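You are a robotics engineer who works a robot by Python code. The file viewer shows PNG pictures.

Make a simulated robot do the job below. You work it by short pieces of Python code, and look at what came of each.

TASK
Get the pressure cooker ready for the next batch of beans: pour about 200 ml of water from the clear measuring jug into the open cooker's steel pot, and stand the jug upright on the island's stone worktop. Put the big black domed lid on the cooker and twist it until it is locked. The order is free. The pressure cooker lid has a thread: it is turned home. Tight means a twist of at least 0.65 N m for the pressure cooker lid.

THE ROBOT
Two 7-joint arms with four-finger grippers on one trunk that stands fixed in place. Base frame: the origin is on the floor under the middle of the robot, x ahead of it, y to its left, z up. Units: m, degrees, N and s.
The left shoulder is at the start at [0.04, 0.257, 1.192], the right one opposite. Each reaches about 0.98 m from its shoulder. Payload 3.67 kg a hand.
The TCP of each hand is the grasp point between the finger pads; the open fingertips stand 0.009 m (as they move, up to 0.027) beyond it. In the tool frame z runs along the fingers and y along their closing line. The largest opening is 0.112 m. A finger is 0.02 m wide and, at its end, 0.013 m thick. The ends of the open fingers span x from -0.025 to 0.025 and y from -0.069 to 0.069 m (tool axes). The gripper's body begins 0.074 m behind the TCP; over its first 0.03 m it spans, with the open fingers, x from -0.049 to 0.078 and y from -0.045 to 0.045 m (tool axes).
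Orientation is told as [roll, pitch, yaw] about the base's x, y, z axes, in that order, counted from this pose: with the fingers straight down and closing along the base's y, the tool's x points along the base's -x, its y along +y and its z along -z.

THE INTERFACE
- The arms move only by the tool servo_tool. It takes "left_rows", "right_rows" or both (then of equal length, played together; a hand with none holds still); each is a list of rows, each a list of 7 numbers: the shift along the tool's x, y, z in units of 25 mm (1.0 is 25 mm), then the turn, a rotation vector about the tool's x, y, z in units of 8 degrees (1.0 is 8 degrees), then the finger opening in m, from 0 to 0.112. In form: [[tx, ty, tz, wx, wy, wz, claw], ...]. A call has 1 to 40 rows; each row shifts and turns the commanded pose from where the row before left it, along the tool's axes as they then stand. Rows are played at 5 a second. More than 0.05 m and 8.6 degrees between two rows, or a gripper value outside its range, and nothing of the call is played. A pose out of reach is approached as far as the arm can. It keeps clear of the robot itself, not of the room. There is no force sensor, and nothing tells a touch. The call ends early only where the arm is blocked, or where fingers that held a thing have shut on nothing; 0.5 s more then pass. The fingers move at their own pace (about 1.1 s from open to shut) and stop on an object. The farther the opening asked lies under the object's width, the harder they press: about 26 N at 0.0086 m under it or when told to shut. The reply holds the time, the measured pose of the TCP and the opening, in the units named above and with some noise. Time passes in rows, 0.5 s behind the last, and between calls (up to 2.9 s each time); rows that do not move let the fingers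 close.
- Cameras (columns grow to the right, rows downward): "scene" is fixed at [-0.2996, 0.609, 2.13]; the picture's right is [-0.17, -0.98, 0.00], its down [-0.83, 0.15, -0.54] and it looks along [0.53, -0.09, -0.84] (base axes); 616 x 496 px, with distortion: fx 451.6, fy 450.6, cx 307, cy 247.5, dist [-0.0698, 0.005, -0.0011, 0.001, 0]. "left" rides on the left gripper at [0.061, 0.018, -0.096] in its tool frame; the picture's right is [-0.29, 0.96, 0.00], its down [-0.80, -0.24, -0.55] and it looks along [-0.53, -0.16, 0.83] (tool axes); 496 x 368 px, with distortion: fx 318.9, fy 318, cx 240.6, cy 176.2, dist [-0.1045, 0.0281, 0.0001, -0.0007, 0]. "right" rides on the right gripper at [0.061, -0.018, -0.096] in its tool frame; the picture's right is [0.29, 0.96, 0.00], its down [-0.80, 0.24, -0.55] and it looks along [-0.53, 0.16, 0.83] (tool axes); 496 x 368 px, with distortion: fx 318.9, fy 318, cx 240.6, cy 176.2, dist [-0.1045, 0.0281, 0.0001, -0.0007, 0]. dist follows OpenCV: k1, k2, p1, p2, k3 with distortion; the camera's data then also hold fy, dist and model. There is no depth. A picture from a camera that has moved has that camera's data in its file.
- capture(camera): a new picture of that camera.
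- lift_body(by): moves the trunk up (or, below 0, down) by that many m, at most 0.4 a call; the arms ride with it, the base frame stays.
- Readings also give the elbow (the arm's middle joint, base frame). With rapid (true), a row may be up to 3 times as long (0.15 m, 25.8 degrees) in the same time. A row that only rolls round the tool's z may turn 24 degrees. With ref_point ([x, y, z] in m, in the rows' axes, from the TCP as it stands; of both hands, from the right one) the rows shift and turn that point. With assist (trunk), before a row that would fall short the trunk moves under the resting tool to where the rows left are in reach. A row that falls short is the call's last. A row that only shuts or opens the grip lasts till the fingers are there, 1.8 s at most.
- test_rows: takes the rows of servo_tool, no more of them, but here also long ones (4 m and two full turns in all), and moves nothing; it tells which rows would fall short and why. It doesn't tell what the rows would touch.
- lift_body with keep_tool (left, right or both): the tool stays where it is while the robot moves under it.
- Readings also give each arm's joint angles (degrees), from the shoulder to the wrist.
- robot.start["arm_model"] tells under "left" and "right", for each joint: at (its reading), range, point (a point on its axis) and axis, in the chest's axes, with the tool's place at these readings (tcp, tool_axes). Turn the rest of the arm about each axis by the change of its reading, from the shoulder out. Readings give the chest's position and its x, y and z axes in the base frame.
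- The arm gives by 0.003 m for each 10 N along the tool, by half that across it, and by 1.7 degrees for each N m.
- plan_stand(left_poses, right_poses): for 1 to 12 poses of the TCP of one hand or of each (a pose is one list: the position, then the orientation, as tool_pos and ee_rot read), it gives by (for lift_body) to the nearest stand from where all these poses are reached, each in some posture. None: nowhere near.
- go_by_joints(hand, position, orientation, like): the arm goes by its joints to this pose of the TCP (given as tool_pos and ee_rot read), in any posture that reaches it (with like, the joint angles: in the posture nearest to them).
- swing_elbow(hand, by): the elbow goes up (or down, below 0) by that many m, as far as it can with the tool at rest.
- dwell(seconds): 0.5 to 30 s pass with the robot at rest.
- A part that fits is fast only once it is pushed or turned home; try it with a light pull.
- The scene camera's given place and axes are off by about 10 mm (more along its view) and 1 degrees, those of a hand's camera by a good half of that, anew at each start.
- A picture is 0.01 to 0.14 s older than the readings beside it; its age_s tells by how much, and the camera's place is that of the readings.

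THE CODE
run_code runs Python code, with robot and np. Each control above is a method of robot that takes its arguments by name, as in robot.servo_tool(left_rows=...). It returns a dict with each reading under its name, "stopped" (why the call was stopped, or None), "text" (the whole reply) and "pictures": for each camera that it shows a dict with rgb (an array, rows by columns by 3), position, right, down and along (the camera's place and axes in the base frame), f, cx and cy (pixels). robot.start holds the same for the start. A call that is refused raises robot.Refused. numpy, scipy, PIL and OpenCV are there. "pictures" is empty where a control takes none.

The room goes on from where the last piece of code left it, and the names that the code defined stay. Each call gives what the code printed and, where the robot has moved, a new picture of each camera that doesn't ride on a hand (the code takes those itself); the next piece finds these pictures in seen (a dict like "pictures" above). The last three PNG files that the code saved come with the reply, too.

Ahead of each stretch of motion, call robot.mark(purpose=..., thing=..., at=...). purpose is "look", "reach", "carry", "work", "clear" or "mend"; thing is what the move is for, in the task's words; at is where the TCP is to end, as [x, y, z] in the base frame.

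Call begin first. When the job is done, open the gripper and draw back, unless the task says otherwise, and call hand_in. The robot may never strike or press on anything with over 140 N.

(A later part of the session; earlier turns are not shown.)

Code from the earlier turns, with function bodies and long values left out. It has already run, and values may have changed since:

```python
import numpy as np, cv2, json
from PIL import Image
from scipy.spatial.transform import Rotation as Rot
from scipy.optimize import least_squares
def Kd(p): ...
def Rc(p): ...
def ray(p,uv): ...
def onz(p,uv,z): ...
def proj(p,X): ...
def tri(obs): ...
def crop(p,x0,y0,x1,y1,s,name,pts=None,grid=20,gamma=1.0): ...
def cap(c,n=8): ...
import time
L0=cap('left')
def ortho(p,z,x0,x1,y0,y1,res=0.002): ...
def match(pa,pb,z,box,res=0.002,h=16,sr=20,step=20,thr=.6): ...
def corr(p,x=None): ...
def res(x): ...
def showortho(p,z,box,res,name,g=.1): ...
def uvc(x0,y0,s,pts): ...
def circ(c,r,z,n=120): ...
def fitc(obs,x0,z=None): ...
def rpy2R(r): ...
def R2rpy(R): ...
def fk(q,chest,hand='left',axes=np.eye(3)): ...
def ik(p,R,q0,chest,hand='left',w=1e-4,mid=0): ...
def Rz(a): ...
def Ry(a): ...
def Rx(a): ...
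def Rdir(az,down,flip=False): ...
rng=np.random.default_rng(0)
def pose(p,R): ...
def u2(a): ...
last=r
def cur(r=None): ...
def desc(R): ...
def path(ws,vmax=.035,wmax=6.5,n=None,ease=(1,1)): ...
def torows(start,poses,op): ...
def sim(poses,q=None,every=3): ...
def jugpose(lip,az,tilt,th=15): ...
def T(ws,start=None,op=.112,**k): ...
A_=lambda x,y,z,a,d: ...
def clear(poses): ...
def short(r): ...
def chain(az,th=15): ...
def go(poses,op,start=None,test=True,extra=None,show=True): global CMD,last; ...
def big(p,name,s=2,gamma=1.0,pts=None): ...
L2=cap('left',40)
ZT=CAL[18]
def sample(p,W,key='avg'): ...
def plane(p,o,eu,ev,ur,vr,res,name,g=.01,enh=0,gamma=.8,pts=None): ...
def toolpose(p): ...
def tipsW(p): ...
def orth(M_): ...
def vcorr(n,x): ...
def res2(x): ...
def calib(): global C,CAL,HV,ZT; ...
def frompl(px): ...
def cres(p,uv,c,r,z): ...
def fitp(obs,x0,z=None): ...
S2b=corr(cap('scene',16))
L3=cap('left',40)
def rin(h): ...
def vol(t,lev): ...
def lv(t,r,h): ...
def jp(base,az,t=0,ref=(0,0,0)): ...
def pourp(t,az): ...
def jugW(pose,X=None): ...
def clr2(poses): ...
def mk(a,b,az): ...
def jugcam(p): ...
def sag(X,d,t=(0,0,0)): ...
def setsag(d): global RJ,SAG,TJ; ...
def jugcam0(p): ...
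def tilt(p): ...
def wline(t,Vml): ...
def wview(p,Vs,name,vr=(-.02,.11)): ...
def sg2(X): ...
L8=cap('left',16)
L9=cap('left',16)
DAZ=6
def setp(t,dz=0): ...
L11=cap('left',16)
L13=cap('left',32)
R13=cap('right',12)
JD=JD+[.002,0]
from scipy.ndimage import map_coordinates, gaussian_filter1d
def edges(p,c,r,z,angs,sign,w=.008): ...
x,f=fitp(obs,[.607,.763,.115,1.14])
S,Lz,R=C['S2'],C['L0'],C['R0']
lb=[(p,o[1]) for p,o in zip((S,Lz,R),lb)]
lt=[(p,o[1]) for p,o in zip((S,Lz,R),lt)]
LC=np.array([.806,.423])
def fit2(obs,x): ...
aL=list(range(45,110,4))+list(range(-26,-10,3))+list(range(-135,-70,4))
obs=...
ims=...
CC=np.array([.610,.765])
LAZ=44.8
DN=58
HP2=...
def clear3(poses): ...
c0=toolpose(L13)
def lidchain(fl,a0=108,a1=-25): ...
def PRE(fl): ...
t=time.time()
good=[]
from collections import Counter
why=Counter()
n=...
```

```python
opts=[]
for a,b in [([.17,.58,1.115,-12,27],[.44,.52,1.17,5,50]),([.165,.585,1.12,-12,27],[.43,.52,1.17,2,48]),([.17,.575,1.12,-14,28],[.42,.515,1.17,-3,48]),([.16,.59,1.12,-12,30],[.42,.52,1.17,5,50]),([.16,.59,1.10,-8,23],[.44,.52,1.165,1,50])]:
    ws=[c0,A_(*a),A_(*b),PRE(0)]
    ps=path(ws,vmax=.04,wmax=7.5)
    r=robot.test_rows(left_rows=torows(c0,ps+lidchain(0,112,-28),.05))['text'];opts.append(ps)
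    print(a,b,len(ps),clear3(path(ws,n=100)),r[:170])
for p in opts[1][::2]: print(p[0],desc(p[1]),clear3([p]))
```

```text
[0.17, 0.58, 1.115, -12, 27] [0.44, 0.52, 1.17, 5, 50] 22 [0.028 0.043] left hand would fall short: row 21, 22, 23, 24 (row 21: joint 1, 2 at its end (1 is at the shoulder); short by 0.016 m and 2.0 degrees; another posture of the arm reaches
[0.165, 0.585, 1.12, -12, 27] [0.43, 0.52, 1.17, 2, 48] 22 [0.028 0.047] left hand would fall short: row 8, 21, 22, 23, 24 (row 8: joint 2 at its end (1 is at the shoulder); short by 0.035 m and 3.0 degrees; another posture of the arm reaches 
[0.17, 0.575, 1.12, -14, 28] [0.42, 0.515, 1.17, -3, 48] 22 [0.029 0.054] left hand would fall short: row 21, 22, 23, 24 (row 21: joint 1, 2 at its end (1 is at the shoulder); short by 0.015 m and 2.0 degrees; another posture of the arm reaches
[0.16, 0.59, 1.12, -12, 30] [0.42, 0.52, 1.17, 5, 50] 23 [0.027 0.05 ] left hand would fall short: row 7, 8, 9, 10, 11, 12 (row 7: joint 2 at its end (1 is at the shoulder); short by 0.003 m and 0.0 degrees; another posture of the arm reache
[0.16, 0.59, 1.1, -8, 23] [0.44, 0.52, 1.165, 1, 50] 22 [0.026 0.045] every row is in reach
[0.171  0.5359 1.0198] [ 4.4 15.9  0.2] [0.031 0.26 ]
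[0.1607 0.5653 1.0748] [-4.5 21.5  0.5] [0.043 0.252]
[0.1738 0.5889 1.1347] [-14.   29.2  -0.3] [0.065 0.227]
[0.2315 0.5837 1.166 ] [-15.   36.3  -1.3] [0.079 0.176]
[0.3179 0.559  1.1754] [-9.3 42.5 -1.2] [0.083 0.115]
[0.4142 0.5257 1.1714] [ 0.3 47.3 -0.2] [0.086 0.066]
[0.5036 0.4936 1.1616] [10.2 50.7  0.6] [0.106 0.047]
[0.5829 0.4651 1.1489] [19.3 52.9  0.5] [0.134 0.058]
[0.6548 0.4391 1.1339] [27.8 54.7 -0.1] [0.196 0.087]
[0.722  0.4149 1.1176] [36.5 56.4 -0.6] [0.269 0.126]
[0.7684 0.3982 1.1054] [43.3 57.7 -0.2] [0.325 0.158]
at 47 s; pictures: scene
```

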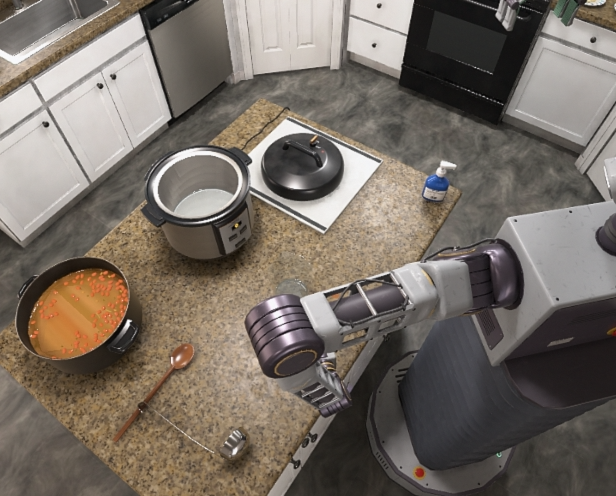

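```python
ch=np.array(last['chest position']);qn=np.array(last['left_joint angles'])
GL=lidchain(0)[0]
for q0 in ([-50,140,-20,45,130,-50,20],[70,25,-80,45,-70,-50,20],[110,25,-120,45,-70,-50,20],[110,20,130,45,70,-50,20],[60,10,0,45,70,-50,20],[70,25,-80,45,110,50,160],[70,25,-80,45,-110,50,160]):
    q,e=ik(*GL,q0,ch,w=1e-3,mid=.001);print(q.round(),round(e,4),fk(q,ch)[2][3].round(2))
q=sim(opts[4],every=2)
```

```text
[-66. 147.  26.  76.  87. -38.  91.] 0.0779 [0.33 0.44 1.49]
[ 51.  15. -16.  49.  -2. -75.  48.] 0.0 [0.32 0.34 1.2 ]
[  95.   26. -136.   49.  -90.   49. -102.] 0.0 [0.37 0.39 1.4 ]
[ 97. -14. 147.  58. 164. -19.  76.] 0.0707 [0.38 0.19 1.41]
[ 54.  22. -34.  49.  14. -75.  55.] 0.0 [0.32 0.38 1.22]
[ 89. -23. 115.  65.  90.  33. 172.] 0.0514 [0.37 0.15 1.37]
[  72.   18.    8.    2. -164.   43.  172.] 0.1812 [0.36 0.37 1.32]
0 [0.171 0.537 1.019] [ 4.6 15.6  0.2] [  32.  112. -128.  123.   85.   76.  -16.] 0.0000 wr [-0.04  0.52  1.08] el [-0.04  0.59  1.47]
2 [0.159 0.572 1.068] [-3.  19.7  0.3] [  22.  124. -117.  123.   73.   70.   -3.] 0.0000 wr [-0.05  0.58  1.14] el [-0.04  0.57  1.54]
4 [0.173 0.598 1.122] [-10.8  26.2  -0.3] [  12.  134. -104.  123.   64.   66.   12.] 0.0000 wr [-0.02  0.64  1.22] el [-0.02  0.53  1.61]
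6 [0.232 0.592 1.153] [-12.3  34.1  -1. ] [  6. 143. -90. 128.  65.  55.  21.] 0.0000 wr [0.05 0.63 1.28] el [0.01 0.49 1.65]
8 [0.319 0.566 1.166] [-8.7 42.  -1.1] [  8. 147. -72. 133.  71.  32.  31.] 0.0000 wr [0.16 0.59 1.32] el [0.01 0.47 1.67]
10 [0.416 0.529 1.166] [-1.3 48.6 -0.3] [  2. 145. -49. 133. 100.  12.  23.] 0.0002 wr [0.27 0.53 1.33] el [0.05 0.48 1.67]
12 [0.506 0.495 1.16 ] [ 7.8 52.9  0.6] [-15. 147. -27. 125. 164.   7. -20.] 0.0094 wr [0.37 0.49 1.33] el [0.14 0.46 1.66]
14 [0.585 0.465 1.149] [17.3 55.   0.7] [-28. 147. -16. 112. 164.   2.  -7.] 0.0516 wr [0.45 0.48 1.32] el [0.2  0.46 1.63]
16 [0.657 0.439 1.134] [26.7 56.   0.2] [-42. 144.   9. 101.  80. -31.  88.] 0.0000 wr [0.55 0.38 1.32] el [0.25 0.46 1.59]
18 [0.723 0.415 1.118] [36.2 56.9 -0.3] [-57. 147.  24.  85.  87. -42.  88.] 0.0000 wr [0.63 0.34 1.31] el [0.31 0.44 1.53]
20 [0.769 0.398 1.105] [43.3 57.8 -0.2] [-66. 147.  35.  75.  86. -49.  88.] 0.0193 wr [0.66 0.33 1.3 ] el [0.33 0.43 1.49]
21 [0.778 0.395 1.103] [44.8 58.  -0. ] [-66. 147.  35.  75.  86. -49.  89.] 0.0298 wr [0.66 0.33 1.3 ] el [0.33 0.43 1.49]
at 47 s; pictures: none, as the robot has not moved
```

```python
import re
def j7(ps,start):
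    rows=torows(start,ps,.05)
    r=robot.test_rows(left_rows=rows+[[0,0,0,0,0,-350/8,.05]])['text']
    return r[r.find('(row'):][:100]
for k in range(1,23,2): print(k,j7(opts[4][:k],c0))
print(robot.test_rows(left_rows=torows(c0,opts[4],.05)))
```

```text
1 (row 2: joint 7 at its end (1 is at the shoulder); short by 0.002 m and 161.0 degrees; another postu
3 (row 4: joint 7 at its end (1 is at the shoulder); short by 0.001 m and 172.0 degrees; another postu
5 (row 6: joint 7 at its end (1 is at the shoulder); short by 0.001 m and 182.0 degrees; another postu
7 (row 8: joint 2, 7 at its end (1 is at the shoulder); short by 0.001 m and 191.0 degrees; another po
9 (row 10: joint 2, 7 at its end (1 is at the shoulder); short by 0.002 m and 208.0 degrees; another p
11 (row 12: joint 5, 7 at its end (1 is at the shoulder); short by 0.001 m and 129.0 degrees; another p
13 (row 14: joint 3, 7 at its end (1 is at the shoulder); short by 0.002 m and 205.0 degrees; another p
15 (row 16: the arm would meet the robot's body; short by 0.0 m and 152.0 degrees; another posture of t
17 (row 18: the arm would meet the robot's body; short by 0.0 m and 167.0 degrees; another posture of t
19 (row 20: the arm would meet the robot's body; short by 0.0 m and 183.0 degrees; another posture of t
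21 (row 22: the arm would meet the robot's body; short by 0.0 m and 195.0 degrees; another posture of t
{'stopped': None, 'text': 'every row is in reach', 'every row is in reach': '', 'pictures': {}}
at 47 s; pictures: scene
```

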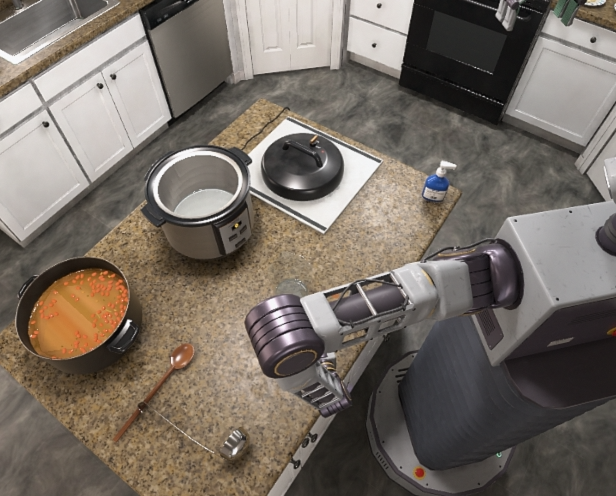

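```python
good=[];t=time.time();n=0
while time.time()-t<80:
    a=[rng.uniform(.16,.2),rng.uniform(.565,.595),rng.uniform(1.095,1.12),rng.uniform(-15,-7),rng.uniform(20,27)]
    b=[rng.uniform(.40,.48),rng.uniform(.47,.53),rng.uniform(1.15,1.21),rng.uniform(-5,18),rng.uniform(42,56)]
    ws=[c0,A_(*a),A_(*b),PRE(0)];ps=path(ws,vmax=.036,wmax=7)
    cl=clear3(path(ws,n=60))
    if cl[0]<.024 or cl[1]<.055: continue
    r=robot.test_rows(left_rows=torows(c0,ps+lidchain(0,112,-28),.05))['text'];n+=1
    if 'short' not in r: print(len(good),len(ps),np.round(a,3),np.round(b,3),cl);good.append(ps)
print(n)
```

```text
0 24 [  0.17    0.581   1.115 -13.717  22.215] [ 0.46   0.471  1.16  10.836 50.149] [0.028 0.082]
1 24 [  0.185   0.581   1.118 -13.83   22.179] [ 0.424  0.496  1.173 13.54  51.566] [0.026 0.073]
2 24 [  0.164   0.587   1.117 -14.423  25.138] [ 0.459  0.481  1.166  9.271 43.652] [0.028 0.074]
3 24 [  0.181   0.585   1.119 -11.425  24.38 ] [ 0.412  0.499  1.163 -0.7   49.164] [0.024 0.076]
4 24 [  0.174   0.578   1.112 -12.028  21.701] [ 0.429  0.487  1.174  5.371 48.864] [0.027 0.08 ]
5 24 [  0.168   0.594   1.106 -14.528  22.729] [ 0.421  0.488  1.161  4.837 48.03 ] [0.025 0.083]
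6 23 [  0.185   0.567   1.119 -14.805  20.696] [ 0.439  0.493  1.157 -0.331 48.59 ] [0.029 0.069]
7 24 [  0.188   0.567   1.104 -14.323  24.38 ] [ 0.457  0.482  1.197 12.512 45.703] [0.027 0.081]
8 24 [  0.164   0.581   1.113 -12.871  20.308] [ 0.427  0.487  1.173 -0.664 46.663] [0.029 0.081]
9 24 [ 0.183  0.573  1.1   -9.307 26.38 ] [ 0.444  0.48   1.177 -3.519 43.515] [0.024 0.085]
10 24 [ 0.163  0.568  1.117 -9.505 24.606] [ 0.425  0.507  1.159 -0.412 42.895] [0.031 0.057]
11 24 [  0.174   0.571   1.11  -11.332  22.056] [ 0.411  0.499  1.171 -3.531 46.911] [0.029 0.074]
12 24 [  0.17    0.571   1.105 -13.072  24.312] [ 0.423  0.495  1.164 -0.652 45.034] [0.03  0.072]
13 24 [  0.175   0.585   1.097 -13.449  26.008] [ 0.406  0.528  1.184  1.474 44.535] [0.025 0.056]
14 23 [  0.198   0.569   1.114 -14.826  26.864] [ 0.408  0.502  1.169  5.275 49.284] [0.026 0.07 ]
15 24 [  0.175   0.569   1.096 -13.491  20.841] [ 0.401  0.479  1.187  2.856 44.296] [0.028 0.098]
16 24 [  0.179   0.575   1.102 -11.483  21.153] [ 0.441  0.504  1.176  7.737 52.032] [0.026 0.06 ]
17 24 [  0.18    0.572   1.109 -13.031  25.79 ] [ 0.458  0.473  1.154  5.376 44.592] [0.027 0.082]
18 24 [  0.178   0.578   1.102 -13.646  24.036] [ 0.444  0.486  1.157  1.81  46.104] [0.025 0.075]
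19 24 [  0.171   0.566   1.096 -12.038  20.6  ] [ 0.454  0.495  1.169  8.422 49.473] [0.03  0.061]
20 24 [  0.174   0.57    1.114 -14.316  22.13 ] [ 0.43   0.478  1.171 -3.562 49.38 ] [0.03  0.087]
21 24 [  0.194   0.571   1.111 -12.895  25.559] [ 0.434  0.512  1.187  6.184 45.737] [0.025 0.058]
22 24 [  0.187   0.569   1.112 -13.928  20.334] [ 0.427  0.479  1.199  3.652 45.702] [0.027 0.094]
23 25 [  0.166   0.57    1.101 -14.643  26.618] [ 0.441  0.511  1.185  2.609 42.988] [0.031 0.056]
24 25 [  0.162   0.594   1.107 -14.961  25.983] [ 0.479  0.496  1.187 12.213 44.385] [0.026 0.062]
25 24 [  0.179   0.571   1.115 -14.161  25.815] [ 0.422  0.494  1.165  3.177 47.169] [0.029 0.073]
26 23 [  0.192   0.571   1.117 -13.334  24.046] [ 0.436  0.483  1.15   4.827 50.49 ] [0.026 0.08 ]
27 24 [  0.19    0.57    1.097 -13.111  25.583] [ 0.406  0.483  1.167  3.098 52.382] [0.025 0.091]
28 24 [  0.168   0.58    1.096 -12.038  26.394] [ 0.444  0.506  1.177 -1.513 46.641] [0.027 0.06 ]
29 24 [  0.18    0.584   1.103 -13.796  24.896] [ 0.448  0.503  1.16   7.786 44.888] [0.024 0.057]
30 24 [  0.165   0.59    1.101 -12.353  25.66 ] [ 0.423  0.516  1.167  0.5   50.587] [0.025 0.055]
31 24 [  0.171   0.578   1.098 -12.283  25.47 ] [ 0.406  0.488  1.151  5.997 49.895] [0.026 0.086]
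32 24 [  0.19    0.575   1.111 -12.592  21.434] [ 0.461  0.5    1.182  1.183 49.417] [0.025 0.06 ]
33 24 [ 0.187  0.574  1.117 -7.276 24.138] [ 0.42   0.485  1.156  1.032 50.519] [0.025 0.085]
34 25 [  0.164   0.573   1.096 -13.714  26.757] [ 0.424  0.49   1.183  2.274 46.829] [0.03  0.079]
35 24 [  0.182   0.579   1.099 -12.989  24.336] [ 0.438  0.517  1.185 -0.877 44.862] [0.024 0.055]
36 24 [  0.173   0.588   1.096 -12.973  20.739] [ 0.479  0.499  1.191  1.523 46.856] [0.024 0.063]
37 24 [  0.179   0.577   1.102 -12.334  23.429] [ 0.45   0.478  1.18  -4.758 48.29 ] [0.025 0.086]
38 23 [  0.195   0.574   1.116 -14.497  24.232] [ 0.406  0.509  1.162 -4.285 50.623] [0.025 0.066]
39 23 [  0.186   0.578   1.106 -14.102  21.355] [ 0.449  0.501  1.15   2.063 49.742] [0.025 0.06 ]
40 23 [  0.187   0.571   1.105 -14.175  21.512] [ 0.423  0.476  1.151  6.854 53.104] [0.026 0.092]
41 24 [  0.181   0.574   1.109 -13.678  21.067] [ 0.404  0.52   1.204 -2.719 42.626] [0.027 0.068]
42 24 [  0.171   0.59    1.119 -14.291  21.824] [ 0.463  0.473  1.159 -1.73  48.595] [0.026 0.083]
43 24 [  0.165   0.579   1.099 -10.53   21.252] [ 0.461  0.481  1.153 -3.785 47.884] [0.028 0.076]
44 24 [  0.179   0.584   1.112 -14.853  24.134] [ 0.451  0.503  1.153  8.646 45.076] [0.025 0.056]
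45 24 [  0.177   0.583   1.102 -11.573  23.332] [ 0.453  0.479  1.158  2.953 47.72 ] [0.024 0.08 ]
46 24 [  0.192   0.579   1.118 -11.572  22.037] [ 0.416  0.51   1.155  4.423 49.226] [0.025 0.061]
47 24 [  0.162   0.587   1.103 -14.042  22.566] [ 0.476  0.496  1.173 10.038 46.763] [0.028 0.056]
48 24 [ 0.168  0.576  1.1   -9.289 25.176] [ 0.457  0.493  1.165  1.922 50.548] [0.027 0.064]
49 24 [  0.17    0.583   1.109 -14.09   22.644] [ 0.412  0.52   1.178  4.959 42.878] [0.028 0.055]
50 24 [  0.19    0.568   1.11  -11.667  20.057] [ 0.427  0.515  1.186 -2.629 45.619] [0.027 0.057]
51 24 [  0.181   0.574   1.107 -12.946  21.85 ] [ 0.417  0.501  1.174 -1.763 45.37 ] [0.026 0.071]
52 24 [ 0.173  0.581  1.109 -9.944 20.698] [ 0.414  0.514  1.163 -4.918 44.553] [0.026 0.059]
53 24 [  0.183   0.576   1.113 -10.422  21.299] [ 0.456  0.483  1.178  6.495 47.556] [0.025 0.075]
54 24 [  0.178   0.586   1.115 -12.012  24.29 ] [ 0.478  0.499  1.183 17.712 47.087] [0.025 0.055]
55 24 [  0.163   0.581   1.096 -12.795  21.505] [ 0.472  0.476  1.186 -0.746 48.461] [0.028 0.081]
56 24 [  0.168   0.57    1.107 -14.931  21.14 ] [ 0.409  0.487  1.156 -1.756 53.798] [0.031 0.084]
57 24 [ 0.176  0.57   1.114 -8.957 25.963] [ 0.468  0.477  1.16   1.027 43.015] [0.028 0.075]
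58 24 [ 0.173  0.57   1.118 -9.204 21.308] [ 0.46   0.496  1.167 -1.468 48.235] [0.029 0.061]
59 23 [  0.195   0.571   1.118 -13.023  26.155] [ 0.409  0.497  1.171  9.617 44.675] [0.025 0.075]
60 24 [ 0.165  0.574  1.104 -9.744 22.957] [ 0.429  0.503  1.157  5.923 50.363] [0.029 0.062]
61 24 [  0.172   0.575   1.096 -12.753  20.985] [ 0.465  0.496  1.198 -1.209 44.261] [0.027 0.072]
62 24 [  0.173   0.572   1.098 -10.919  25.068] [ 0.464  0.486  1.161  2.793 44.223] [0.027 0.067]
63 23 [  0.19    0.566   1.098 -10.347  25.498] [ 0.408  0.517  1.169  1.4   47.343] [0.025 0.055]
64 24 [ 0.175  0.583  1.109 -8.047 25.305] [ 0.441  0.499  1.179  3.382 42.742] [0.024 0.067]
65 23 [ 0.188  0.572  1.115 -9.607 25.168] [ 0.415  0.49   1.156 11.811 49.194] [0.025 0.08 ]
66 24 [ 0.185  0.568  1.108 -8.19  26.515] [ 0.455  0.491  1.185 -1.009 42.29 ] [0.026 0.072]
67 24 [  0.183   0.583   1.096 -14.838  23.008] [ 0.457  0.496  1.16  16.881 51.058] [0.024 0.06 ]
68 24 [  0.178   0.573   1.109 -13.93   26.571] [ 0.422  0.508  1.169  8.441 51.004] [0.028 0.059]
69 24 [ 0.17   0.588  1.115 -8.183 26.939] [ 0.448  0.505  1.16  -0.419 48.529] [0.025 0.057]
70 23 [  0.19    0.568   1.102 -14.824  22.238] [ 0.438  0.478  1.154  3.602 54.862] [0.026 0.083]
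71 25 [  0.16    0.589   1.104 -14.814  20.076] [ 0.472  0.508  1.203 13.75  46.596] [0.029 0.062]
72 24 [  0.191   0.568   1.114 -14.725  24.895] [ 0.448  0.472  1.181  8.731 43.469] [0.027 0.087]
249
at 47 s; pictures: scene
```

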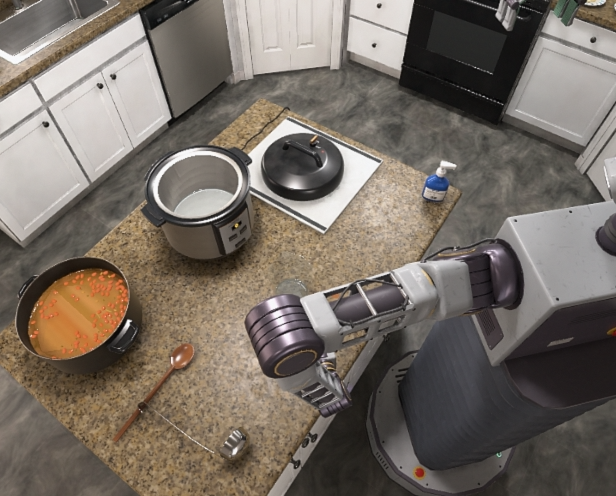

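```python
robot.mark(purpose='reach',thing='big black domed lid',at=[float(LC[0]),float(LC[1]),1.033])
ps=good[20]
go(ps,np.linspace(.06,.05,len(ps)).round(2),start=c0)
L14=cap('left',16);S14=cap('scene',6);R14=cap('right',8);big(L14,'a.png',gamma=.7);big(R14,'b.png')
print(last['left_elbow'],toolpose(L14)[0],desc(toolpose(L14)[1]))
```

```text
t 53.1 stop None pos [0.7791 0.3947 1.102 ] [44.6 57.9 -0.2] open 0.0499 err [ 0.0015 -0.0001 -0.001 ] [ 0.01 -0.13 -0.05] q [53.5, 30.0, -38.6, 68.3, 20.2, -87.4, 61.1] chest [0.0075, 0.0021, 1.3916]
[0.3086, 0.4151, 1.2276] [0.7782 0.3941 1.1027] [44.8 57.9 -0. ]
at 53 s; pictures: scene, a.png, b.png
```

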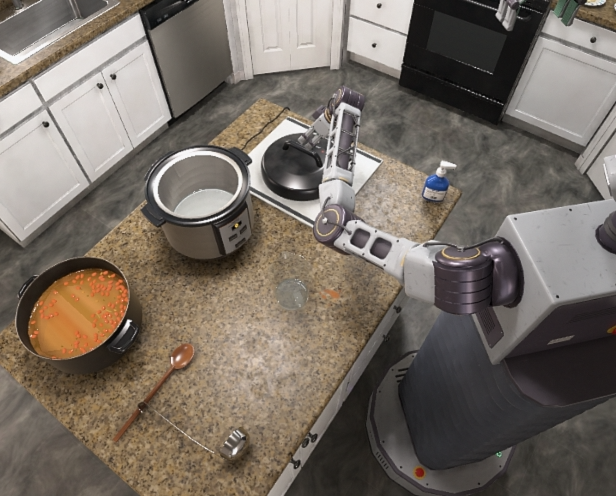

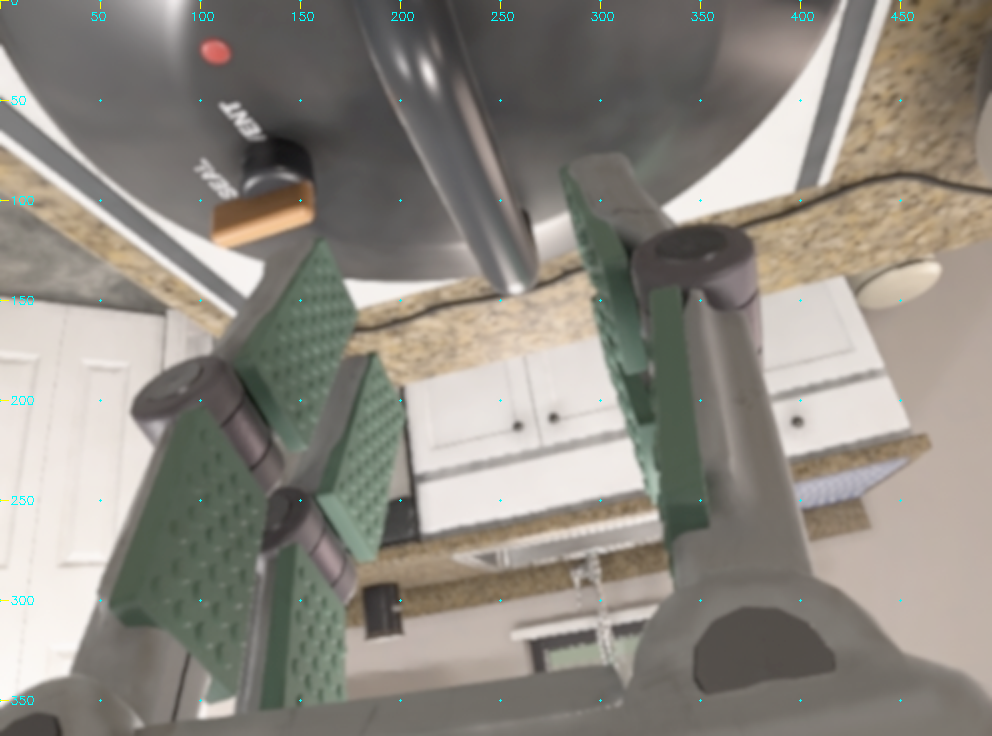

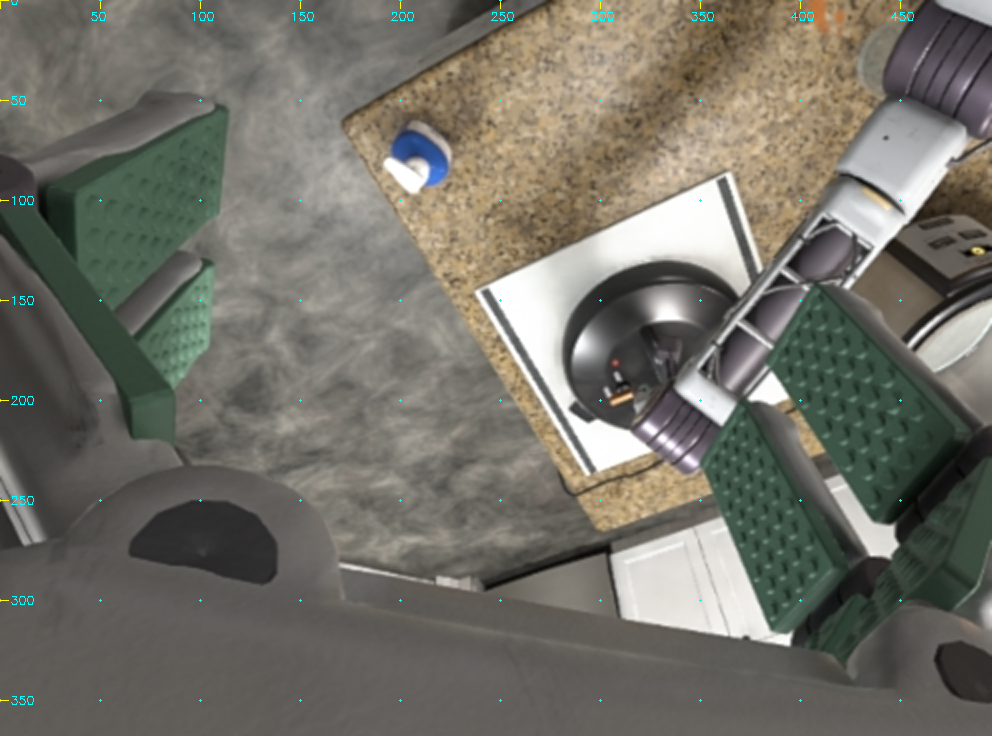

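```python
L=corr(L14)
print('red',tri([(C['S0'],(322,150.9)),(C['L0'],(260.2,214)),(C['R0'],(320.6,225.7))]),tri([(C['S0'],(322,150.9)),(C['L0'],(260.2,214)),(C['R0'],(320.6,225.7)),(L,(107.7,25.7))]))
sh=edges(L,LC,.141,.966,list(range(-50,-5,5))+list(range(20,40,4))+list(range(85,130,5)),1,.012)
print(fitp([(L,sh)],[.806,.423,.14],.966));print(fitp(lt+[(L,sh)],[.806,.423,.14,.966])[0])
ims=[plane(L,np.r_[LC,1.027],np.r_[u2(LAZ-90),0],np.r_[u2(LAZ),0],(-.05,.1),(-.08,.1),.0002,None,g=.01,gamma=.6)]
Image.fromarray(np.hstack(ims)).save('a.png')
c0=toolpose(L14)
for a0,a1 in ((112,-28),(118,-34),(122,-38)): print(a0,a1,robot.test_rows(left_rows=torows(c0,lidchain(0,a0,a1),.05))['text'][:200])
```

```text
red (array([0.8175, 0.349 , 0.9857]), [array([0.2, 0.2]), array([0.1, 0. ]), array([0. , 0.3])]) (array([0.8175, 0.3494, 0.9859]), [array([0.1, 0.2]), array([0.3, 0.1]), array([0.1, 0.4]), array([-1.6, -1.3])])
(array([0.8083, 0.4258, 0.1405]), array([ 0.3, -0.4, -0.1, -0.1, -0.1, -0.3,  0.1, -0.1,  4.9,  0. , -0. ,
       -0.2,  0.2,  3.5, -0.2, -0.3, -0.2, -0.2, -0.3, -0. ,  0.5,  0.2]))
[0.8065 0.4243 0.1393 0.968 ]
112 -28 every row is in reach
118 -34 every row is in reach
122 -38 left hand would fall short: row 4 (row 4: the arm is stretched; short by 0.005 m and 1.0 degrees; another posture of the arm reaches the last pose; with assist the robot looks for a place from which t
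at 53 s; pictures: scene, a.png
```

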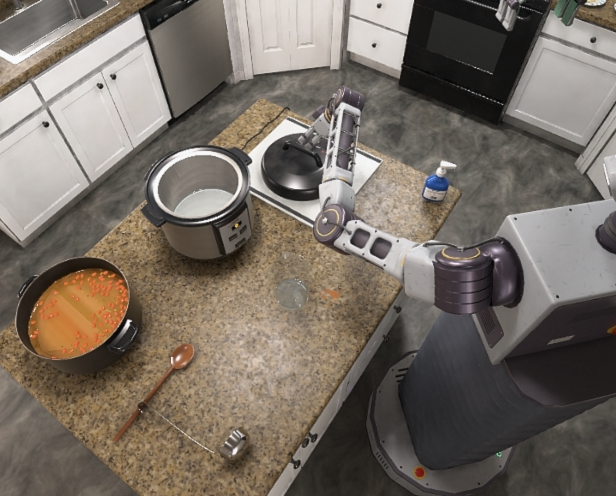

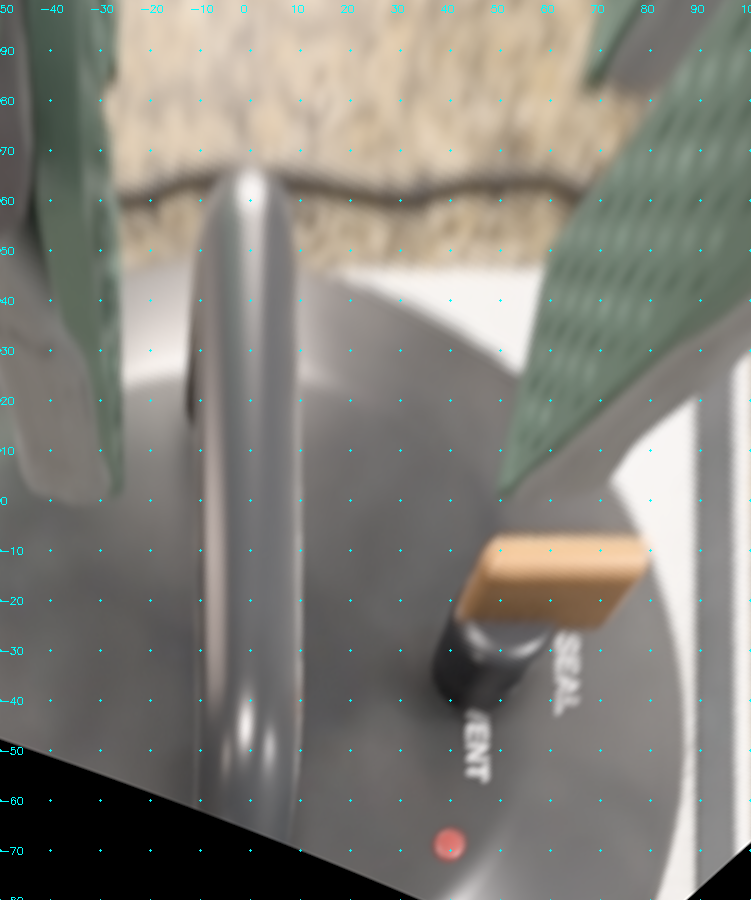

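```python
LC=np.array([.8065,.4238])
GL=(np.r_[LC-.0025*u2(LAZ),1.031],Rdir(LAZ,DN))
ps=path([c0,GL],n=6)
go(ps,.044,start=c0)
def now(n=1):
    p=cap('left',n);return toolpose(p)
c1=now();e=c1[1].T@(GL[0]-c1[0]);print(e)
if np.abs(e).max()<.003: go([c1],0.0,start=c1,test=False)
L15=cap('left',16);S15=cap('scene',6);big(L15,'a.png',gamma=.7);print(toolpose(L15)[0],desc(toolpose(L15)[1]))
```

```text
t 55.3 stop None pos [0.8031 0.4233 1.0301] [44.7 58.  -0. ] open 0.0439 err [-0.0016  0.0013 -0.0009] [ 0.   0.  -0.1] q [54.0, 26.1, -39.2, 53.4, 18.3, -75.4, 58.6] chest [0.0078, 0.002, 1.3916]
[ 0.     -0.0012 -0.0014]
t 56.1 stop None pos [0.8043 0.4232 1.0301] [44.8 58.1  0. ] open 0.0207 err [-0.0001 -0.0003  0.0003] [-0.07  0.16 -0.14] q [54.2, 26.1, -39.1, 53.1, 18.4, -75.4, 58.5] chest [0.0072, 0.0005, 1.3914]
[0.8051 0.4248 1.0314] [44.7 58.1 -0.2]
at 56 s; pictures: scene, a.png
```

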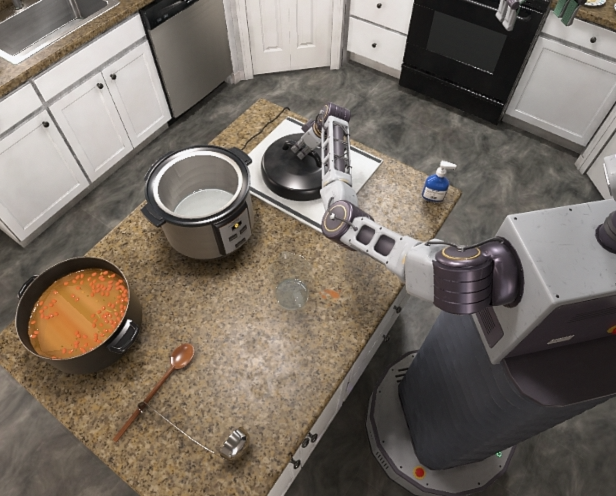

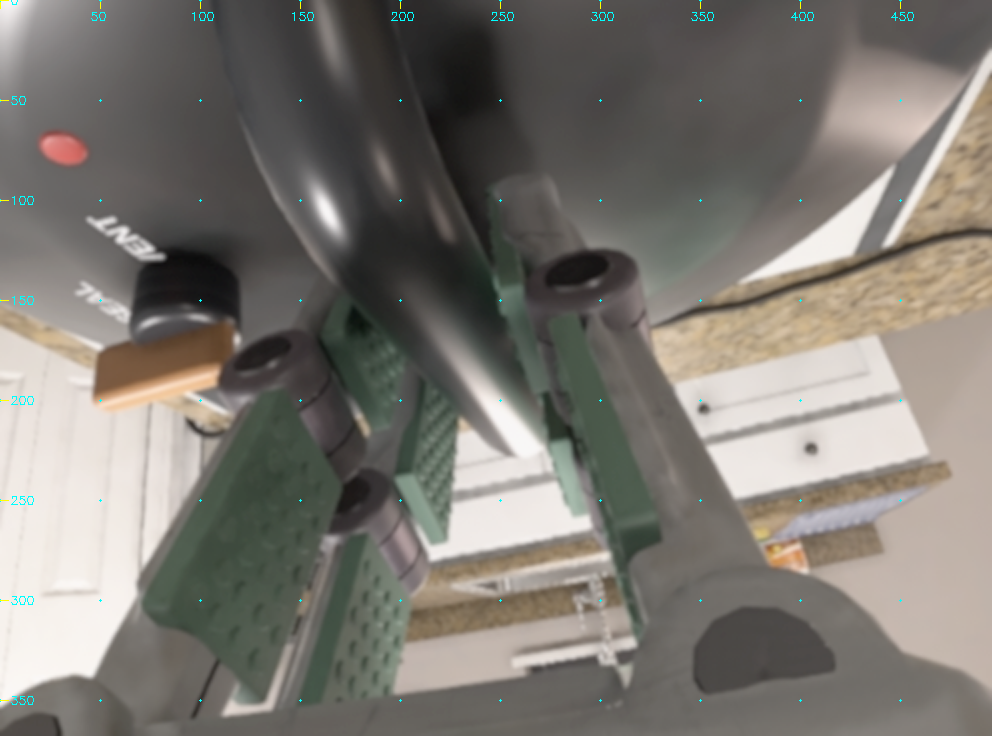

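```python
robot.mark(purpose='carry',thing='big black domed lid',at=[float(CC[0]),float(CC[1]),1.258])
c0=(np.array([.8046,.4238,1.0305]),Rdir(44.75,58.1))
GRASP=c0
go(path([c0,(c0[0]+[0,0,.05],c0[1])],n=5),0.0,start=c0)
L16=cap('left',12);S16=cap('scene',4);big(L16,'a.png',gamma=.7);print(toolpose(L16)[0],desc(toolpose(L16)[1]))
def red(p):
    a=p['avg'];m=np.clip(a[...,0]-a[...,1]-25,0,None)[:130,:110];v,u=np.indices(m.shape);return np.array([(m*u).sum(),(m*v).sum()])/m.sum()
def lever(p):
    a=p['avg'];m=((a[...,0]-a[...,2])>30)[150:215,35:125]&(a[150:215,35:125,0]>1.3*a[150:215,35:125,1]);v,u=np.indices(m.shape);return np.array([(m*u).sum(),(m*v).sum()])/m.sum()+[35,150]
print(red(L15),red(L16),lever(L15),lever(L16))
```

```text
t 57.7 stop None pos [0.8053 0.4235 1.079 ] [45.2 58.5  0.3] open 0.0207 err [ 0.0007 -0.0003 -0.0015] [-0.16  0.4   0.16] q [56.1, 27.3, -37.6, 57.4, 19.2, -81.2, 57.0] chest [0.0084, 0.0017, 1.392]
[0.8054 0.4227 1.0791] [45.1 58.4  0.3]
[31.2622 74.1196] [62.2208 58.6951] [ 81.3183 181.1712] [ 91.174 168.923]
at 58 s; pictures: scene, a.png
```

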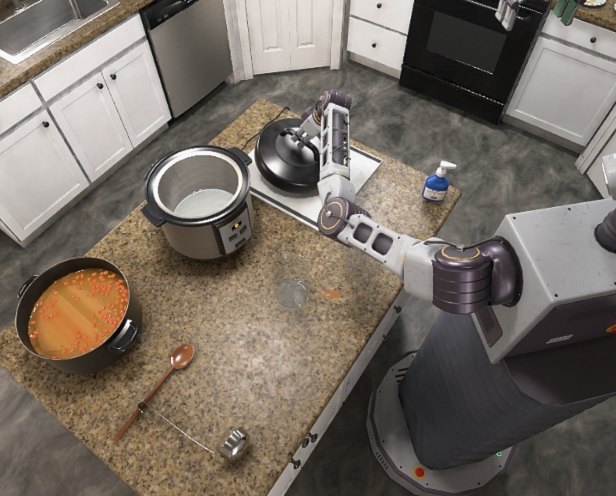

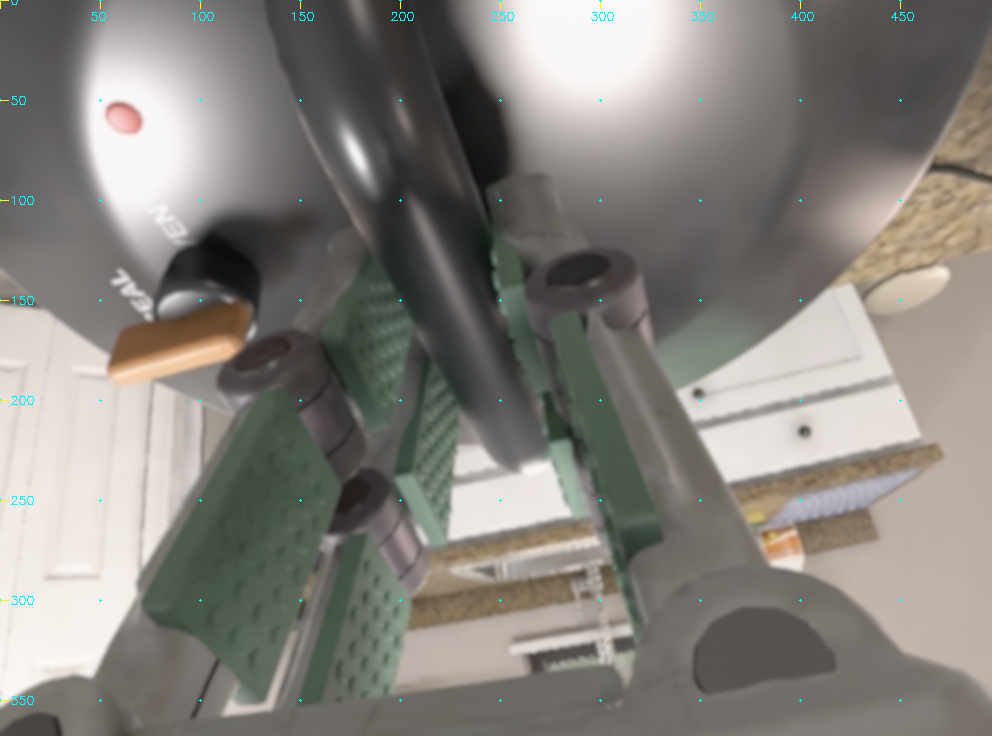

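```python
L16=cap('left',16);S16=cap('scene',6);R16=cap('right',10)
print(red(L16),lever(L16))
A=crop(L15,10,40,150,220,5,None,gamma=.7,grid=10);B=crop(L16,10,40,150,220,5,None,gamma=.9,grid=10)
Image.fromarray(np.hstack([A,B])).save('a.png')
A=crop(S16,240,100,340,210,7,None,gamma=.7);B=crop(R16,270,115,370,225,7,None,gamma=.7)
Image.fromarray(np.hstack([A,B])).save('b.png')
crop(L14,80,10,180,135,7,'c.png',gamma=.7,grid=10);
```

```text
[62.2549 58.6497] [ 91.2793 168.6876]
at 58 s; pictures: a.png, b.png, c.png
```

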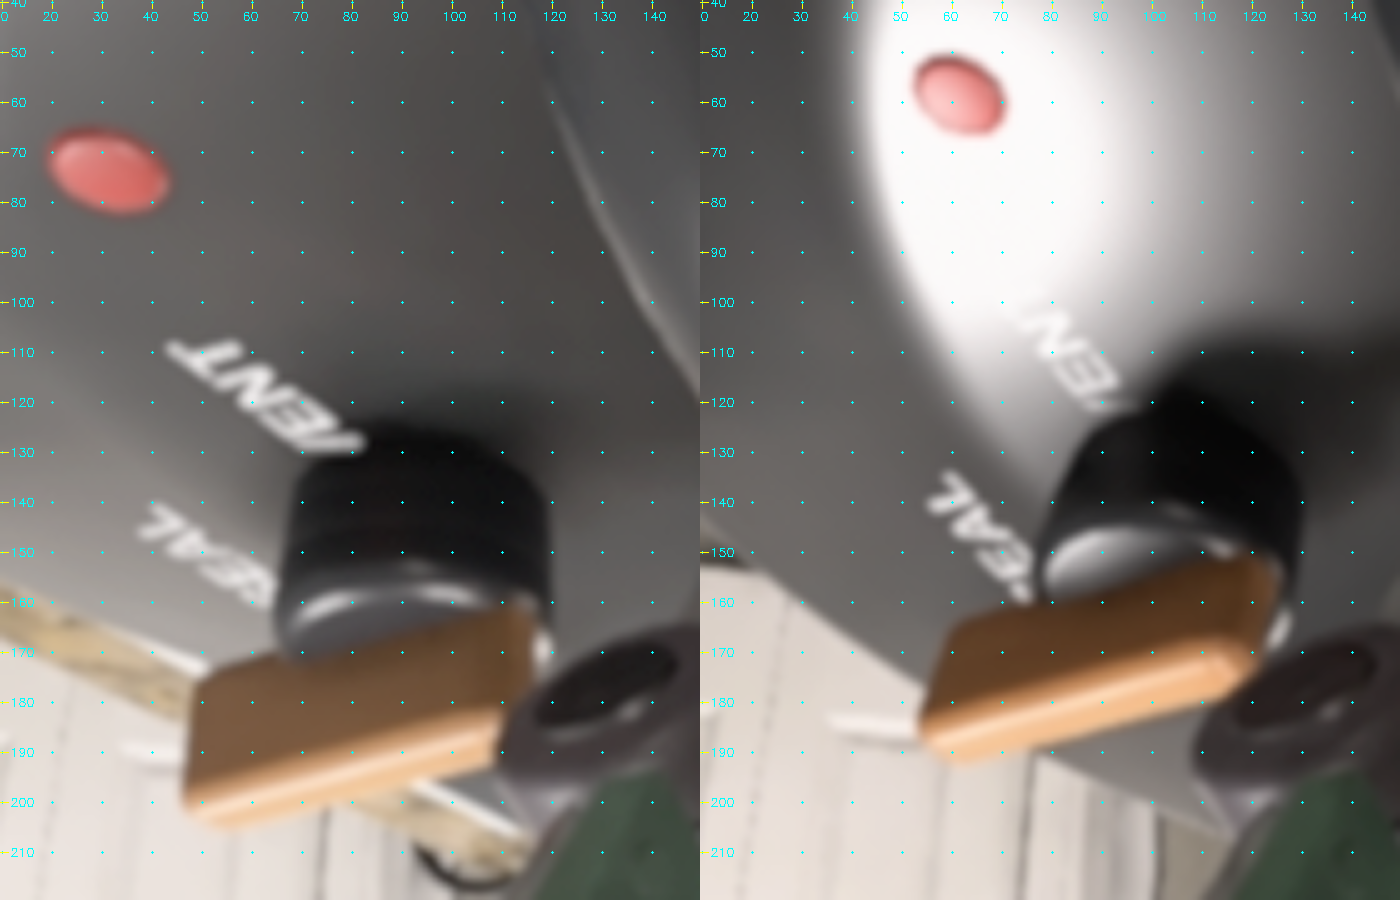

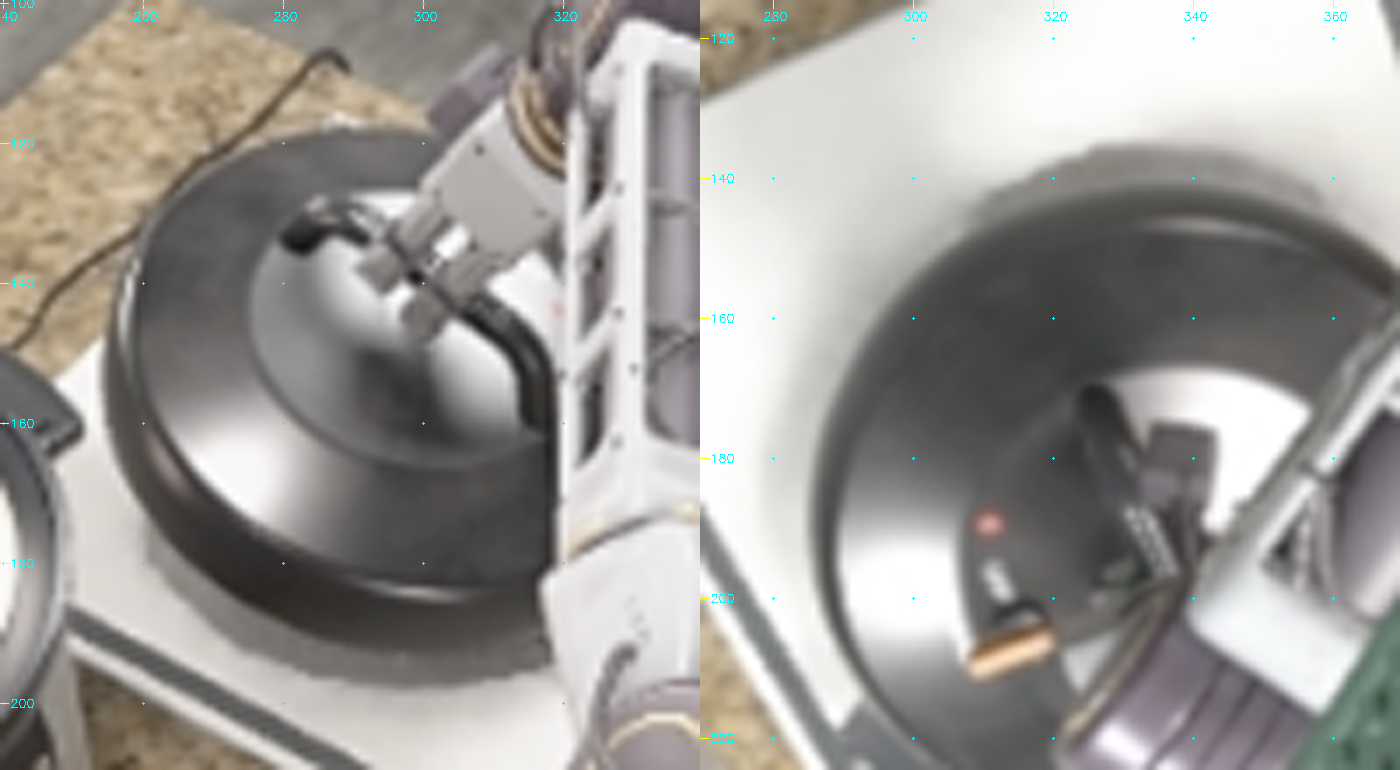

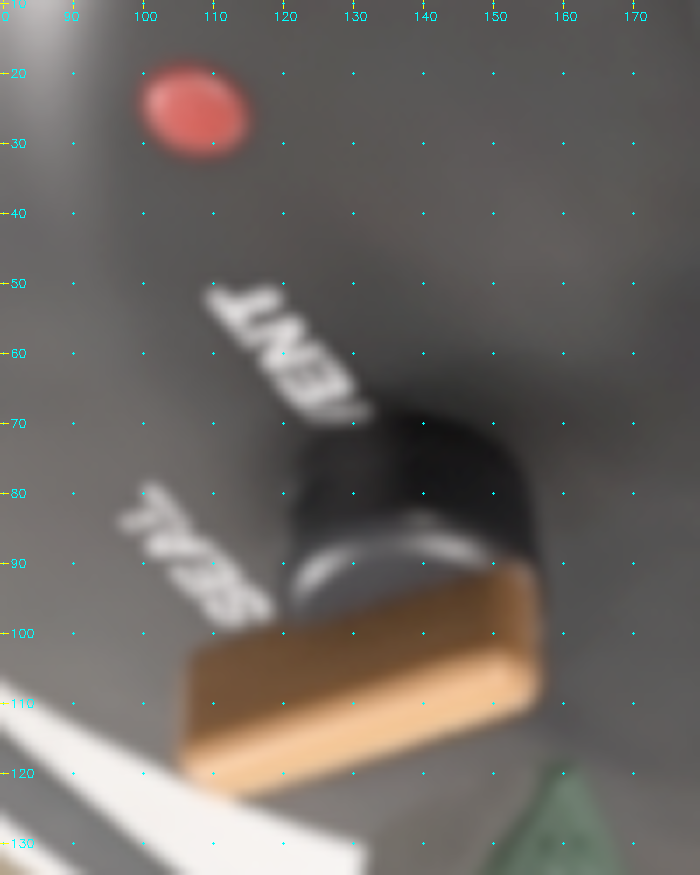

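```python
LO=np.r_[LC,.917];LR=Rz(LAZ)
tolid=lambda X:(np.array(X)-LO)@LR
c14,c15=corr(L14),corr(L15)
F={}
F['red']=tolid([.8175,.3494,.9862])
for k,u14,u15 in [('Ltop',uvc(80,10,7,(148,488)),uvc(10,40,5,(155,508))),('Lfoot',uvc(80,10,7,(122,522)),uvc(10,40,5,(140,537))),('lev_out',uvc(80,10,7,(180,757)),uvc(10,40,5,(183,800))),('lev_low',uvc(80,10,7,(190,650)),uvc(10,40,5,(194,682))),('red2',(107.7,25.7),red(L15))]:
    X,e=tri([(c14,u14),(c15,u15)]);F[k]=tolid(X);print(k,F[k],e)
F['lev']=tolid([.8562,.3726,1.0131]);F['foot1']=tolid([.7548,.371,.986]);F['foot2']=tolid([.8566,.4746,.9884])
print(F)
def lres(p,uv,T,r,h):
    Q=proj(p,T(circ((0,0),r,h,360)));out=[]
    for w in uv:
        i=np.argmin(((Q-w)**2).sum(1));t=Q[(i+1)%360]-Q[i-1];t/=np.linalg.norm(t);d=w-Q[i];out.append(t[0]*d[1]-t[1]*d[0])
    return np.array(out)
def fitlid(pts,circs,o0,R0_):
    def f(x):
        R_=R0_@Rot.from_rotvec(x[3:]).as_matrix();T=lambda X:o0+R0_@x[:3]+X@R_.T
        return np.concatenate([(proj(p,T(F[k]))-uv)/s for p,k,uv,s in pts]+[lres(p,uv,T,r,h)/s for p,uv,r,h,s in circs])
    s=least_squares(f,np.full(6,1e-4),x_scale=.01,loss='soft_l1');return s.x,s.fun.round(1)
c16,s16,r16=corr(L16),corr(S16),corr(R16)
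pts=[(c16,'red2',red(L16),2),(c16,'Ltop',uvc(10,40,5,(246,475)),2),(c16,'Lfoot',uvc(10,40,5,(228,508)),2),(c16,'lev_out',uvc(10,40,5,(218,728)),3),(c16,'lev_low',uvc(10,40,5,(250,622)),3),
 (r16,'red',uvc(270,115,7,(288,523)),.5),(r16,'lev',uvc(270,115,7,(311,653)),.7),(r16,'foot1',uvc(270,115,7,(395,402)),1),(s16,'foot2',uvc(240,100,7,(297,240)),1)]
cs=[(c16,np.array([(3,272),(60,318),(140,377),(200,405),(690,382),(760,340),(830,280),(900,198),(950,115),(985,45)])/2-.25,.1393,.051,2),
    (s16,uvc(240,100,7,[(130,260),(180,190),(250,143),(340,127),(420,135),(140,400),(200,495),(300,565),(420,590)]),.1393,.051,.5),
    (s16,uvc(240,100,7,[(105,400),(130,495),(200,575),(300,632),(420,655),(520,648)]),.1473,.0053,.5),
    (r16,uvc(270,115,7,[(112,520),(140,380),(220,275),(320,208),(450,183),(580,205),(690,270)]),.1473,.0053,.5)]
x,f=fitlid(pts,cs,LO,LR);print(x[:3],np.degrees(x[3:]),f)
Rl=LR@Rot.from_rotvec(x[3:]).as_matrix();ol=LO+LR@x[:3]
print('lowest',(ol+circ((0,0),.142,0)@Rl.T)[:,2].min())
a,b=toolpose(L16)
for s_ in (-.04,-.03,-.02,-.01,0,.01,.02,.03,.04):
    X=np.array([s_,0,.110]);print(s_,GRASP[1].T@(LO+LR@X-GRASP[0]),b.T@(ol+Rl@X-a))
# pad outline in tool coordinates (far pad, y=-0.0105)
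cc=corr(L16)
for nm,uv in [('near pad base out',(161.5,170)),('near pad base in',(190,214)),('far pad base in',(203,238)),('far pad base out',(222,271)),('tip near',(193,109)),('tip near in',(209,148)),('tip far in',(217,168)),('tip far',(230,198))]:
    v=b.T@ray(cc,uv);o=b.T@(cc['position']-a);print(nm,o+v*((-.0105-o[1])/v[1]))
```

```text
Ltop [-0.0071 -0.0896  0.0686] [array([1.3, 1.3]), array([-2. , -1.6])]
Lfoot [-0.0039 -0.0947  0.0685] [array([1.5, 1.4]), array([-2.3, -1.8])]
lev_out [ 0.0001 -0.0891  0.0969] [array([1.7, 1.2]), array([-2.6, -1.5])]
lev_low [-0.0018 -0.0873  0.0859] [array([1.5, 1.2]), array([-2.3, -1.5])]
red2 [-0.0411 -0.0614  0.0668] [array([0.9, 1.4]), array([-1.7, -2.1])]
{'red': array([-0.0446, -0.0605,  0.0692]), 'Ltop': array([-0.0071, -0.0896,  0.0686]), 'Lfoot': array([-0.0039, -0.0947,  0.0685]), 'lev_out': array([ 0.0001, -0.0891,  0.0969]), 'lev_low': array([-0.0018, -0.0873,  0.0859]), 'red2': array([-0.0411, -0.0614,  0.0668]), 'lev': array([-0.0008, -0.0714,  0.0961]), 'foot1': array([-0.0739, -0.001 ,  0.069 ]), 'foot2': array([0.0713, 0.0007, 0.0714])}
[ 0.0307 -0.0004  0.0425] [  0.2122 -15.0989  -1.8983] [ 2.2  1.   0.7 -0.2  0.4 -0.3  0.2 -0.5  0.4 -0.1 -0.  -0.7 -0.9 -1.5
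  0.7  0.7  0.5 -0.3 -0.4 -1.2  0.3  0.2 -0.3 -0.2 -0.4 -0.3  0.   1.5
  1.2  0.1  0.5 -0.7 -1.7 -0.4  0.7  1.4  0.1 -2.   0.1  0.   0.1  0.2
  2.5 -1.  -1.  -1.2 -0.1 -1.  -1.5 -1.1]
lowest 0.922515017377446
-0.04 [ 0.0347 -0.0014 -0.0175] [0.0423 0.001  0.0019]
-0.03 [ 0.0262 -0.0014 -0.0122] [0.0327 0.0006 0.0047]
-0.02 [ 0.0177 -0.0014 -0.0069] [0.0231 0.0003 0.0076]
-0.01 [ 0.0092 -0.0013 -0.0016] [ 0.0135 -0.0001  0.0104]
0 [ 0.0007 -0.0013  0.0037] [ 0.004  -0.0004  0.0133]
0.01 [-0.0078 -0.0013  0.009 ] [-0.0056 -0.0007  0.0161]
0.02 [-0.0163 -0.0013  0.0143] [-0.0152 -0.0011  0.0189]
0.03 [-0.0248 -0.0013  0.0195] [-0.0248 -0.0014  0.0218]
0.04 [-0.0333 -0.0013  0.0248] [-0.0344 -0.0017  0.0246]
near pad base out [ 0.0293 -0.0105 -0.028 ]
near pad base in [ 0.0108 -0.0105 -0.0245]
far pad base in [ 0.     -0.0105 -0.0241]
far pad base out [-0.0183 -0.0105 -0.0227]
tip near [ 0.0255 -0.0105  0.0238]
tip near in [ 0.0067 -0.0105  0.0241]
tip far in [-0.0038 -0.0105  0.0238]
tip far [-0.0225 -0.0105  0.0252]
at 58 s; pictures: none, as the robot has not moved
```

```python
def rel(hand,ol,Rl): return (Rl.T@(hand[0]-ol),Rl.T@hand[1])
REL=rel(toolpose(L16),ol,Rl)
def lp(o,Rl_): return (np.array(o)+Rl_@REL[0],Rl_@REL[1])
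c0=toolpose(L16)
Rt=Rz(LAZ-1.5);ot=LO+[0,0,.0005]
rv=Rot.from_matrix(Rt.T@Rl).as_rotvec()
ps=[];
for fr,fz in [(.85,1.0),(.6,.95),(.33,.8),(.12,.58),(0,.35),(0,.16),(0,.05),(0,0)]:
    o=ot+np.r_[(ol-ot)[:2]*fr,(ol-ot)[2]*fz];R_=Rt@Rot.from_rotvec(rv*fr).as_matrix();ps.append(lp(o,R_))
    print(ps[-1][0],desc(ps[-1][1]),(o+circ((0,0),.142,0)@R_.T)[:,2].min())
robot.mark(purpose='mend',thing='big black domed lid',at=[float(v) for v in ps[-1][0]])
go(ps,0.0,start=c0)
L17=cap('left',12);S17=cap('scene',6);R17=cap('right',8);big(L17,'a.png',gamma=.7)
print(red(L17),lever(L17),toolpose(L17)[0],desc(toolpose(L17)[1]))
def lidmodel(o,R_): return o+np.r_[circ((0,0),.1393,.051,60),circ((0,0),.1473,.0053,60),[F['red'],F['lev'],F['foot1'],F['foot2']]]@R_.T
X=lidmodel(LO,LR)
A=crop(S17,240,110,350,220,6,None,gamma=.7,pts=proj(corr(S17),X));B=crop(R17,270,115,380,225,6,None,gamma=.7,pts=proj(corr(R17),X))
Image.fromarray(np.hstack([A,B])).save('b.png')
```

```text
[0.8055 0.4228 1.0802] [45.2 60.7  0.3] 0.9279611682054646
[0.8056 0.4231 1.0797] [45.3 64.4  0.4] 0.935043226388285
[0.8059 0.4235 1.0745] [45.5 68.5  0.5] 0.9387674657205214
[0.8061 0.4239 1.0656] [45.8 71.7  0.6] 0.9373698279293248
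[0.8063 0.4241 1.056 ] [45.9 73.5  0.7] 0.9321990480823446
[0.8063 0.4241 1.0481] [45.9 73.5  0.7] 0.9242195648376432
[0.8063 0.4241 1.0434] [45.9 73.5  0.7] 0.9195998640117635
[0.8063 0.4241 1.0413] [45.9 73.5  0.7] 0.9175
t 60.0 stop None pos [0.8077 0.4258 1.0407] [45.6 73.5  0.3] open 0.0207 err [ 0.0014  0.0017 -0.0006] [-0.08 -0.07 -0.  ] q [64.7, 19.9, -33.9, 33.3, 26.6, -79.9, 46.4] chest [0.0084, 0.0016, 1.392]
[63.5674 59.1249] [ 90.9594 169.3835] [0.8083 0.4264 1.0414] [46.  73.3  0.6]
at 60 s; pictures: scene, a.png, b.png
```

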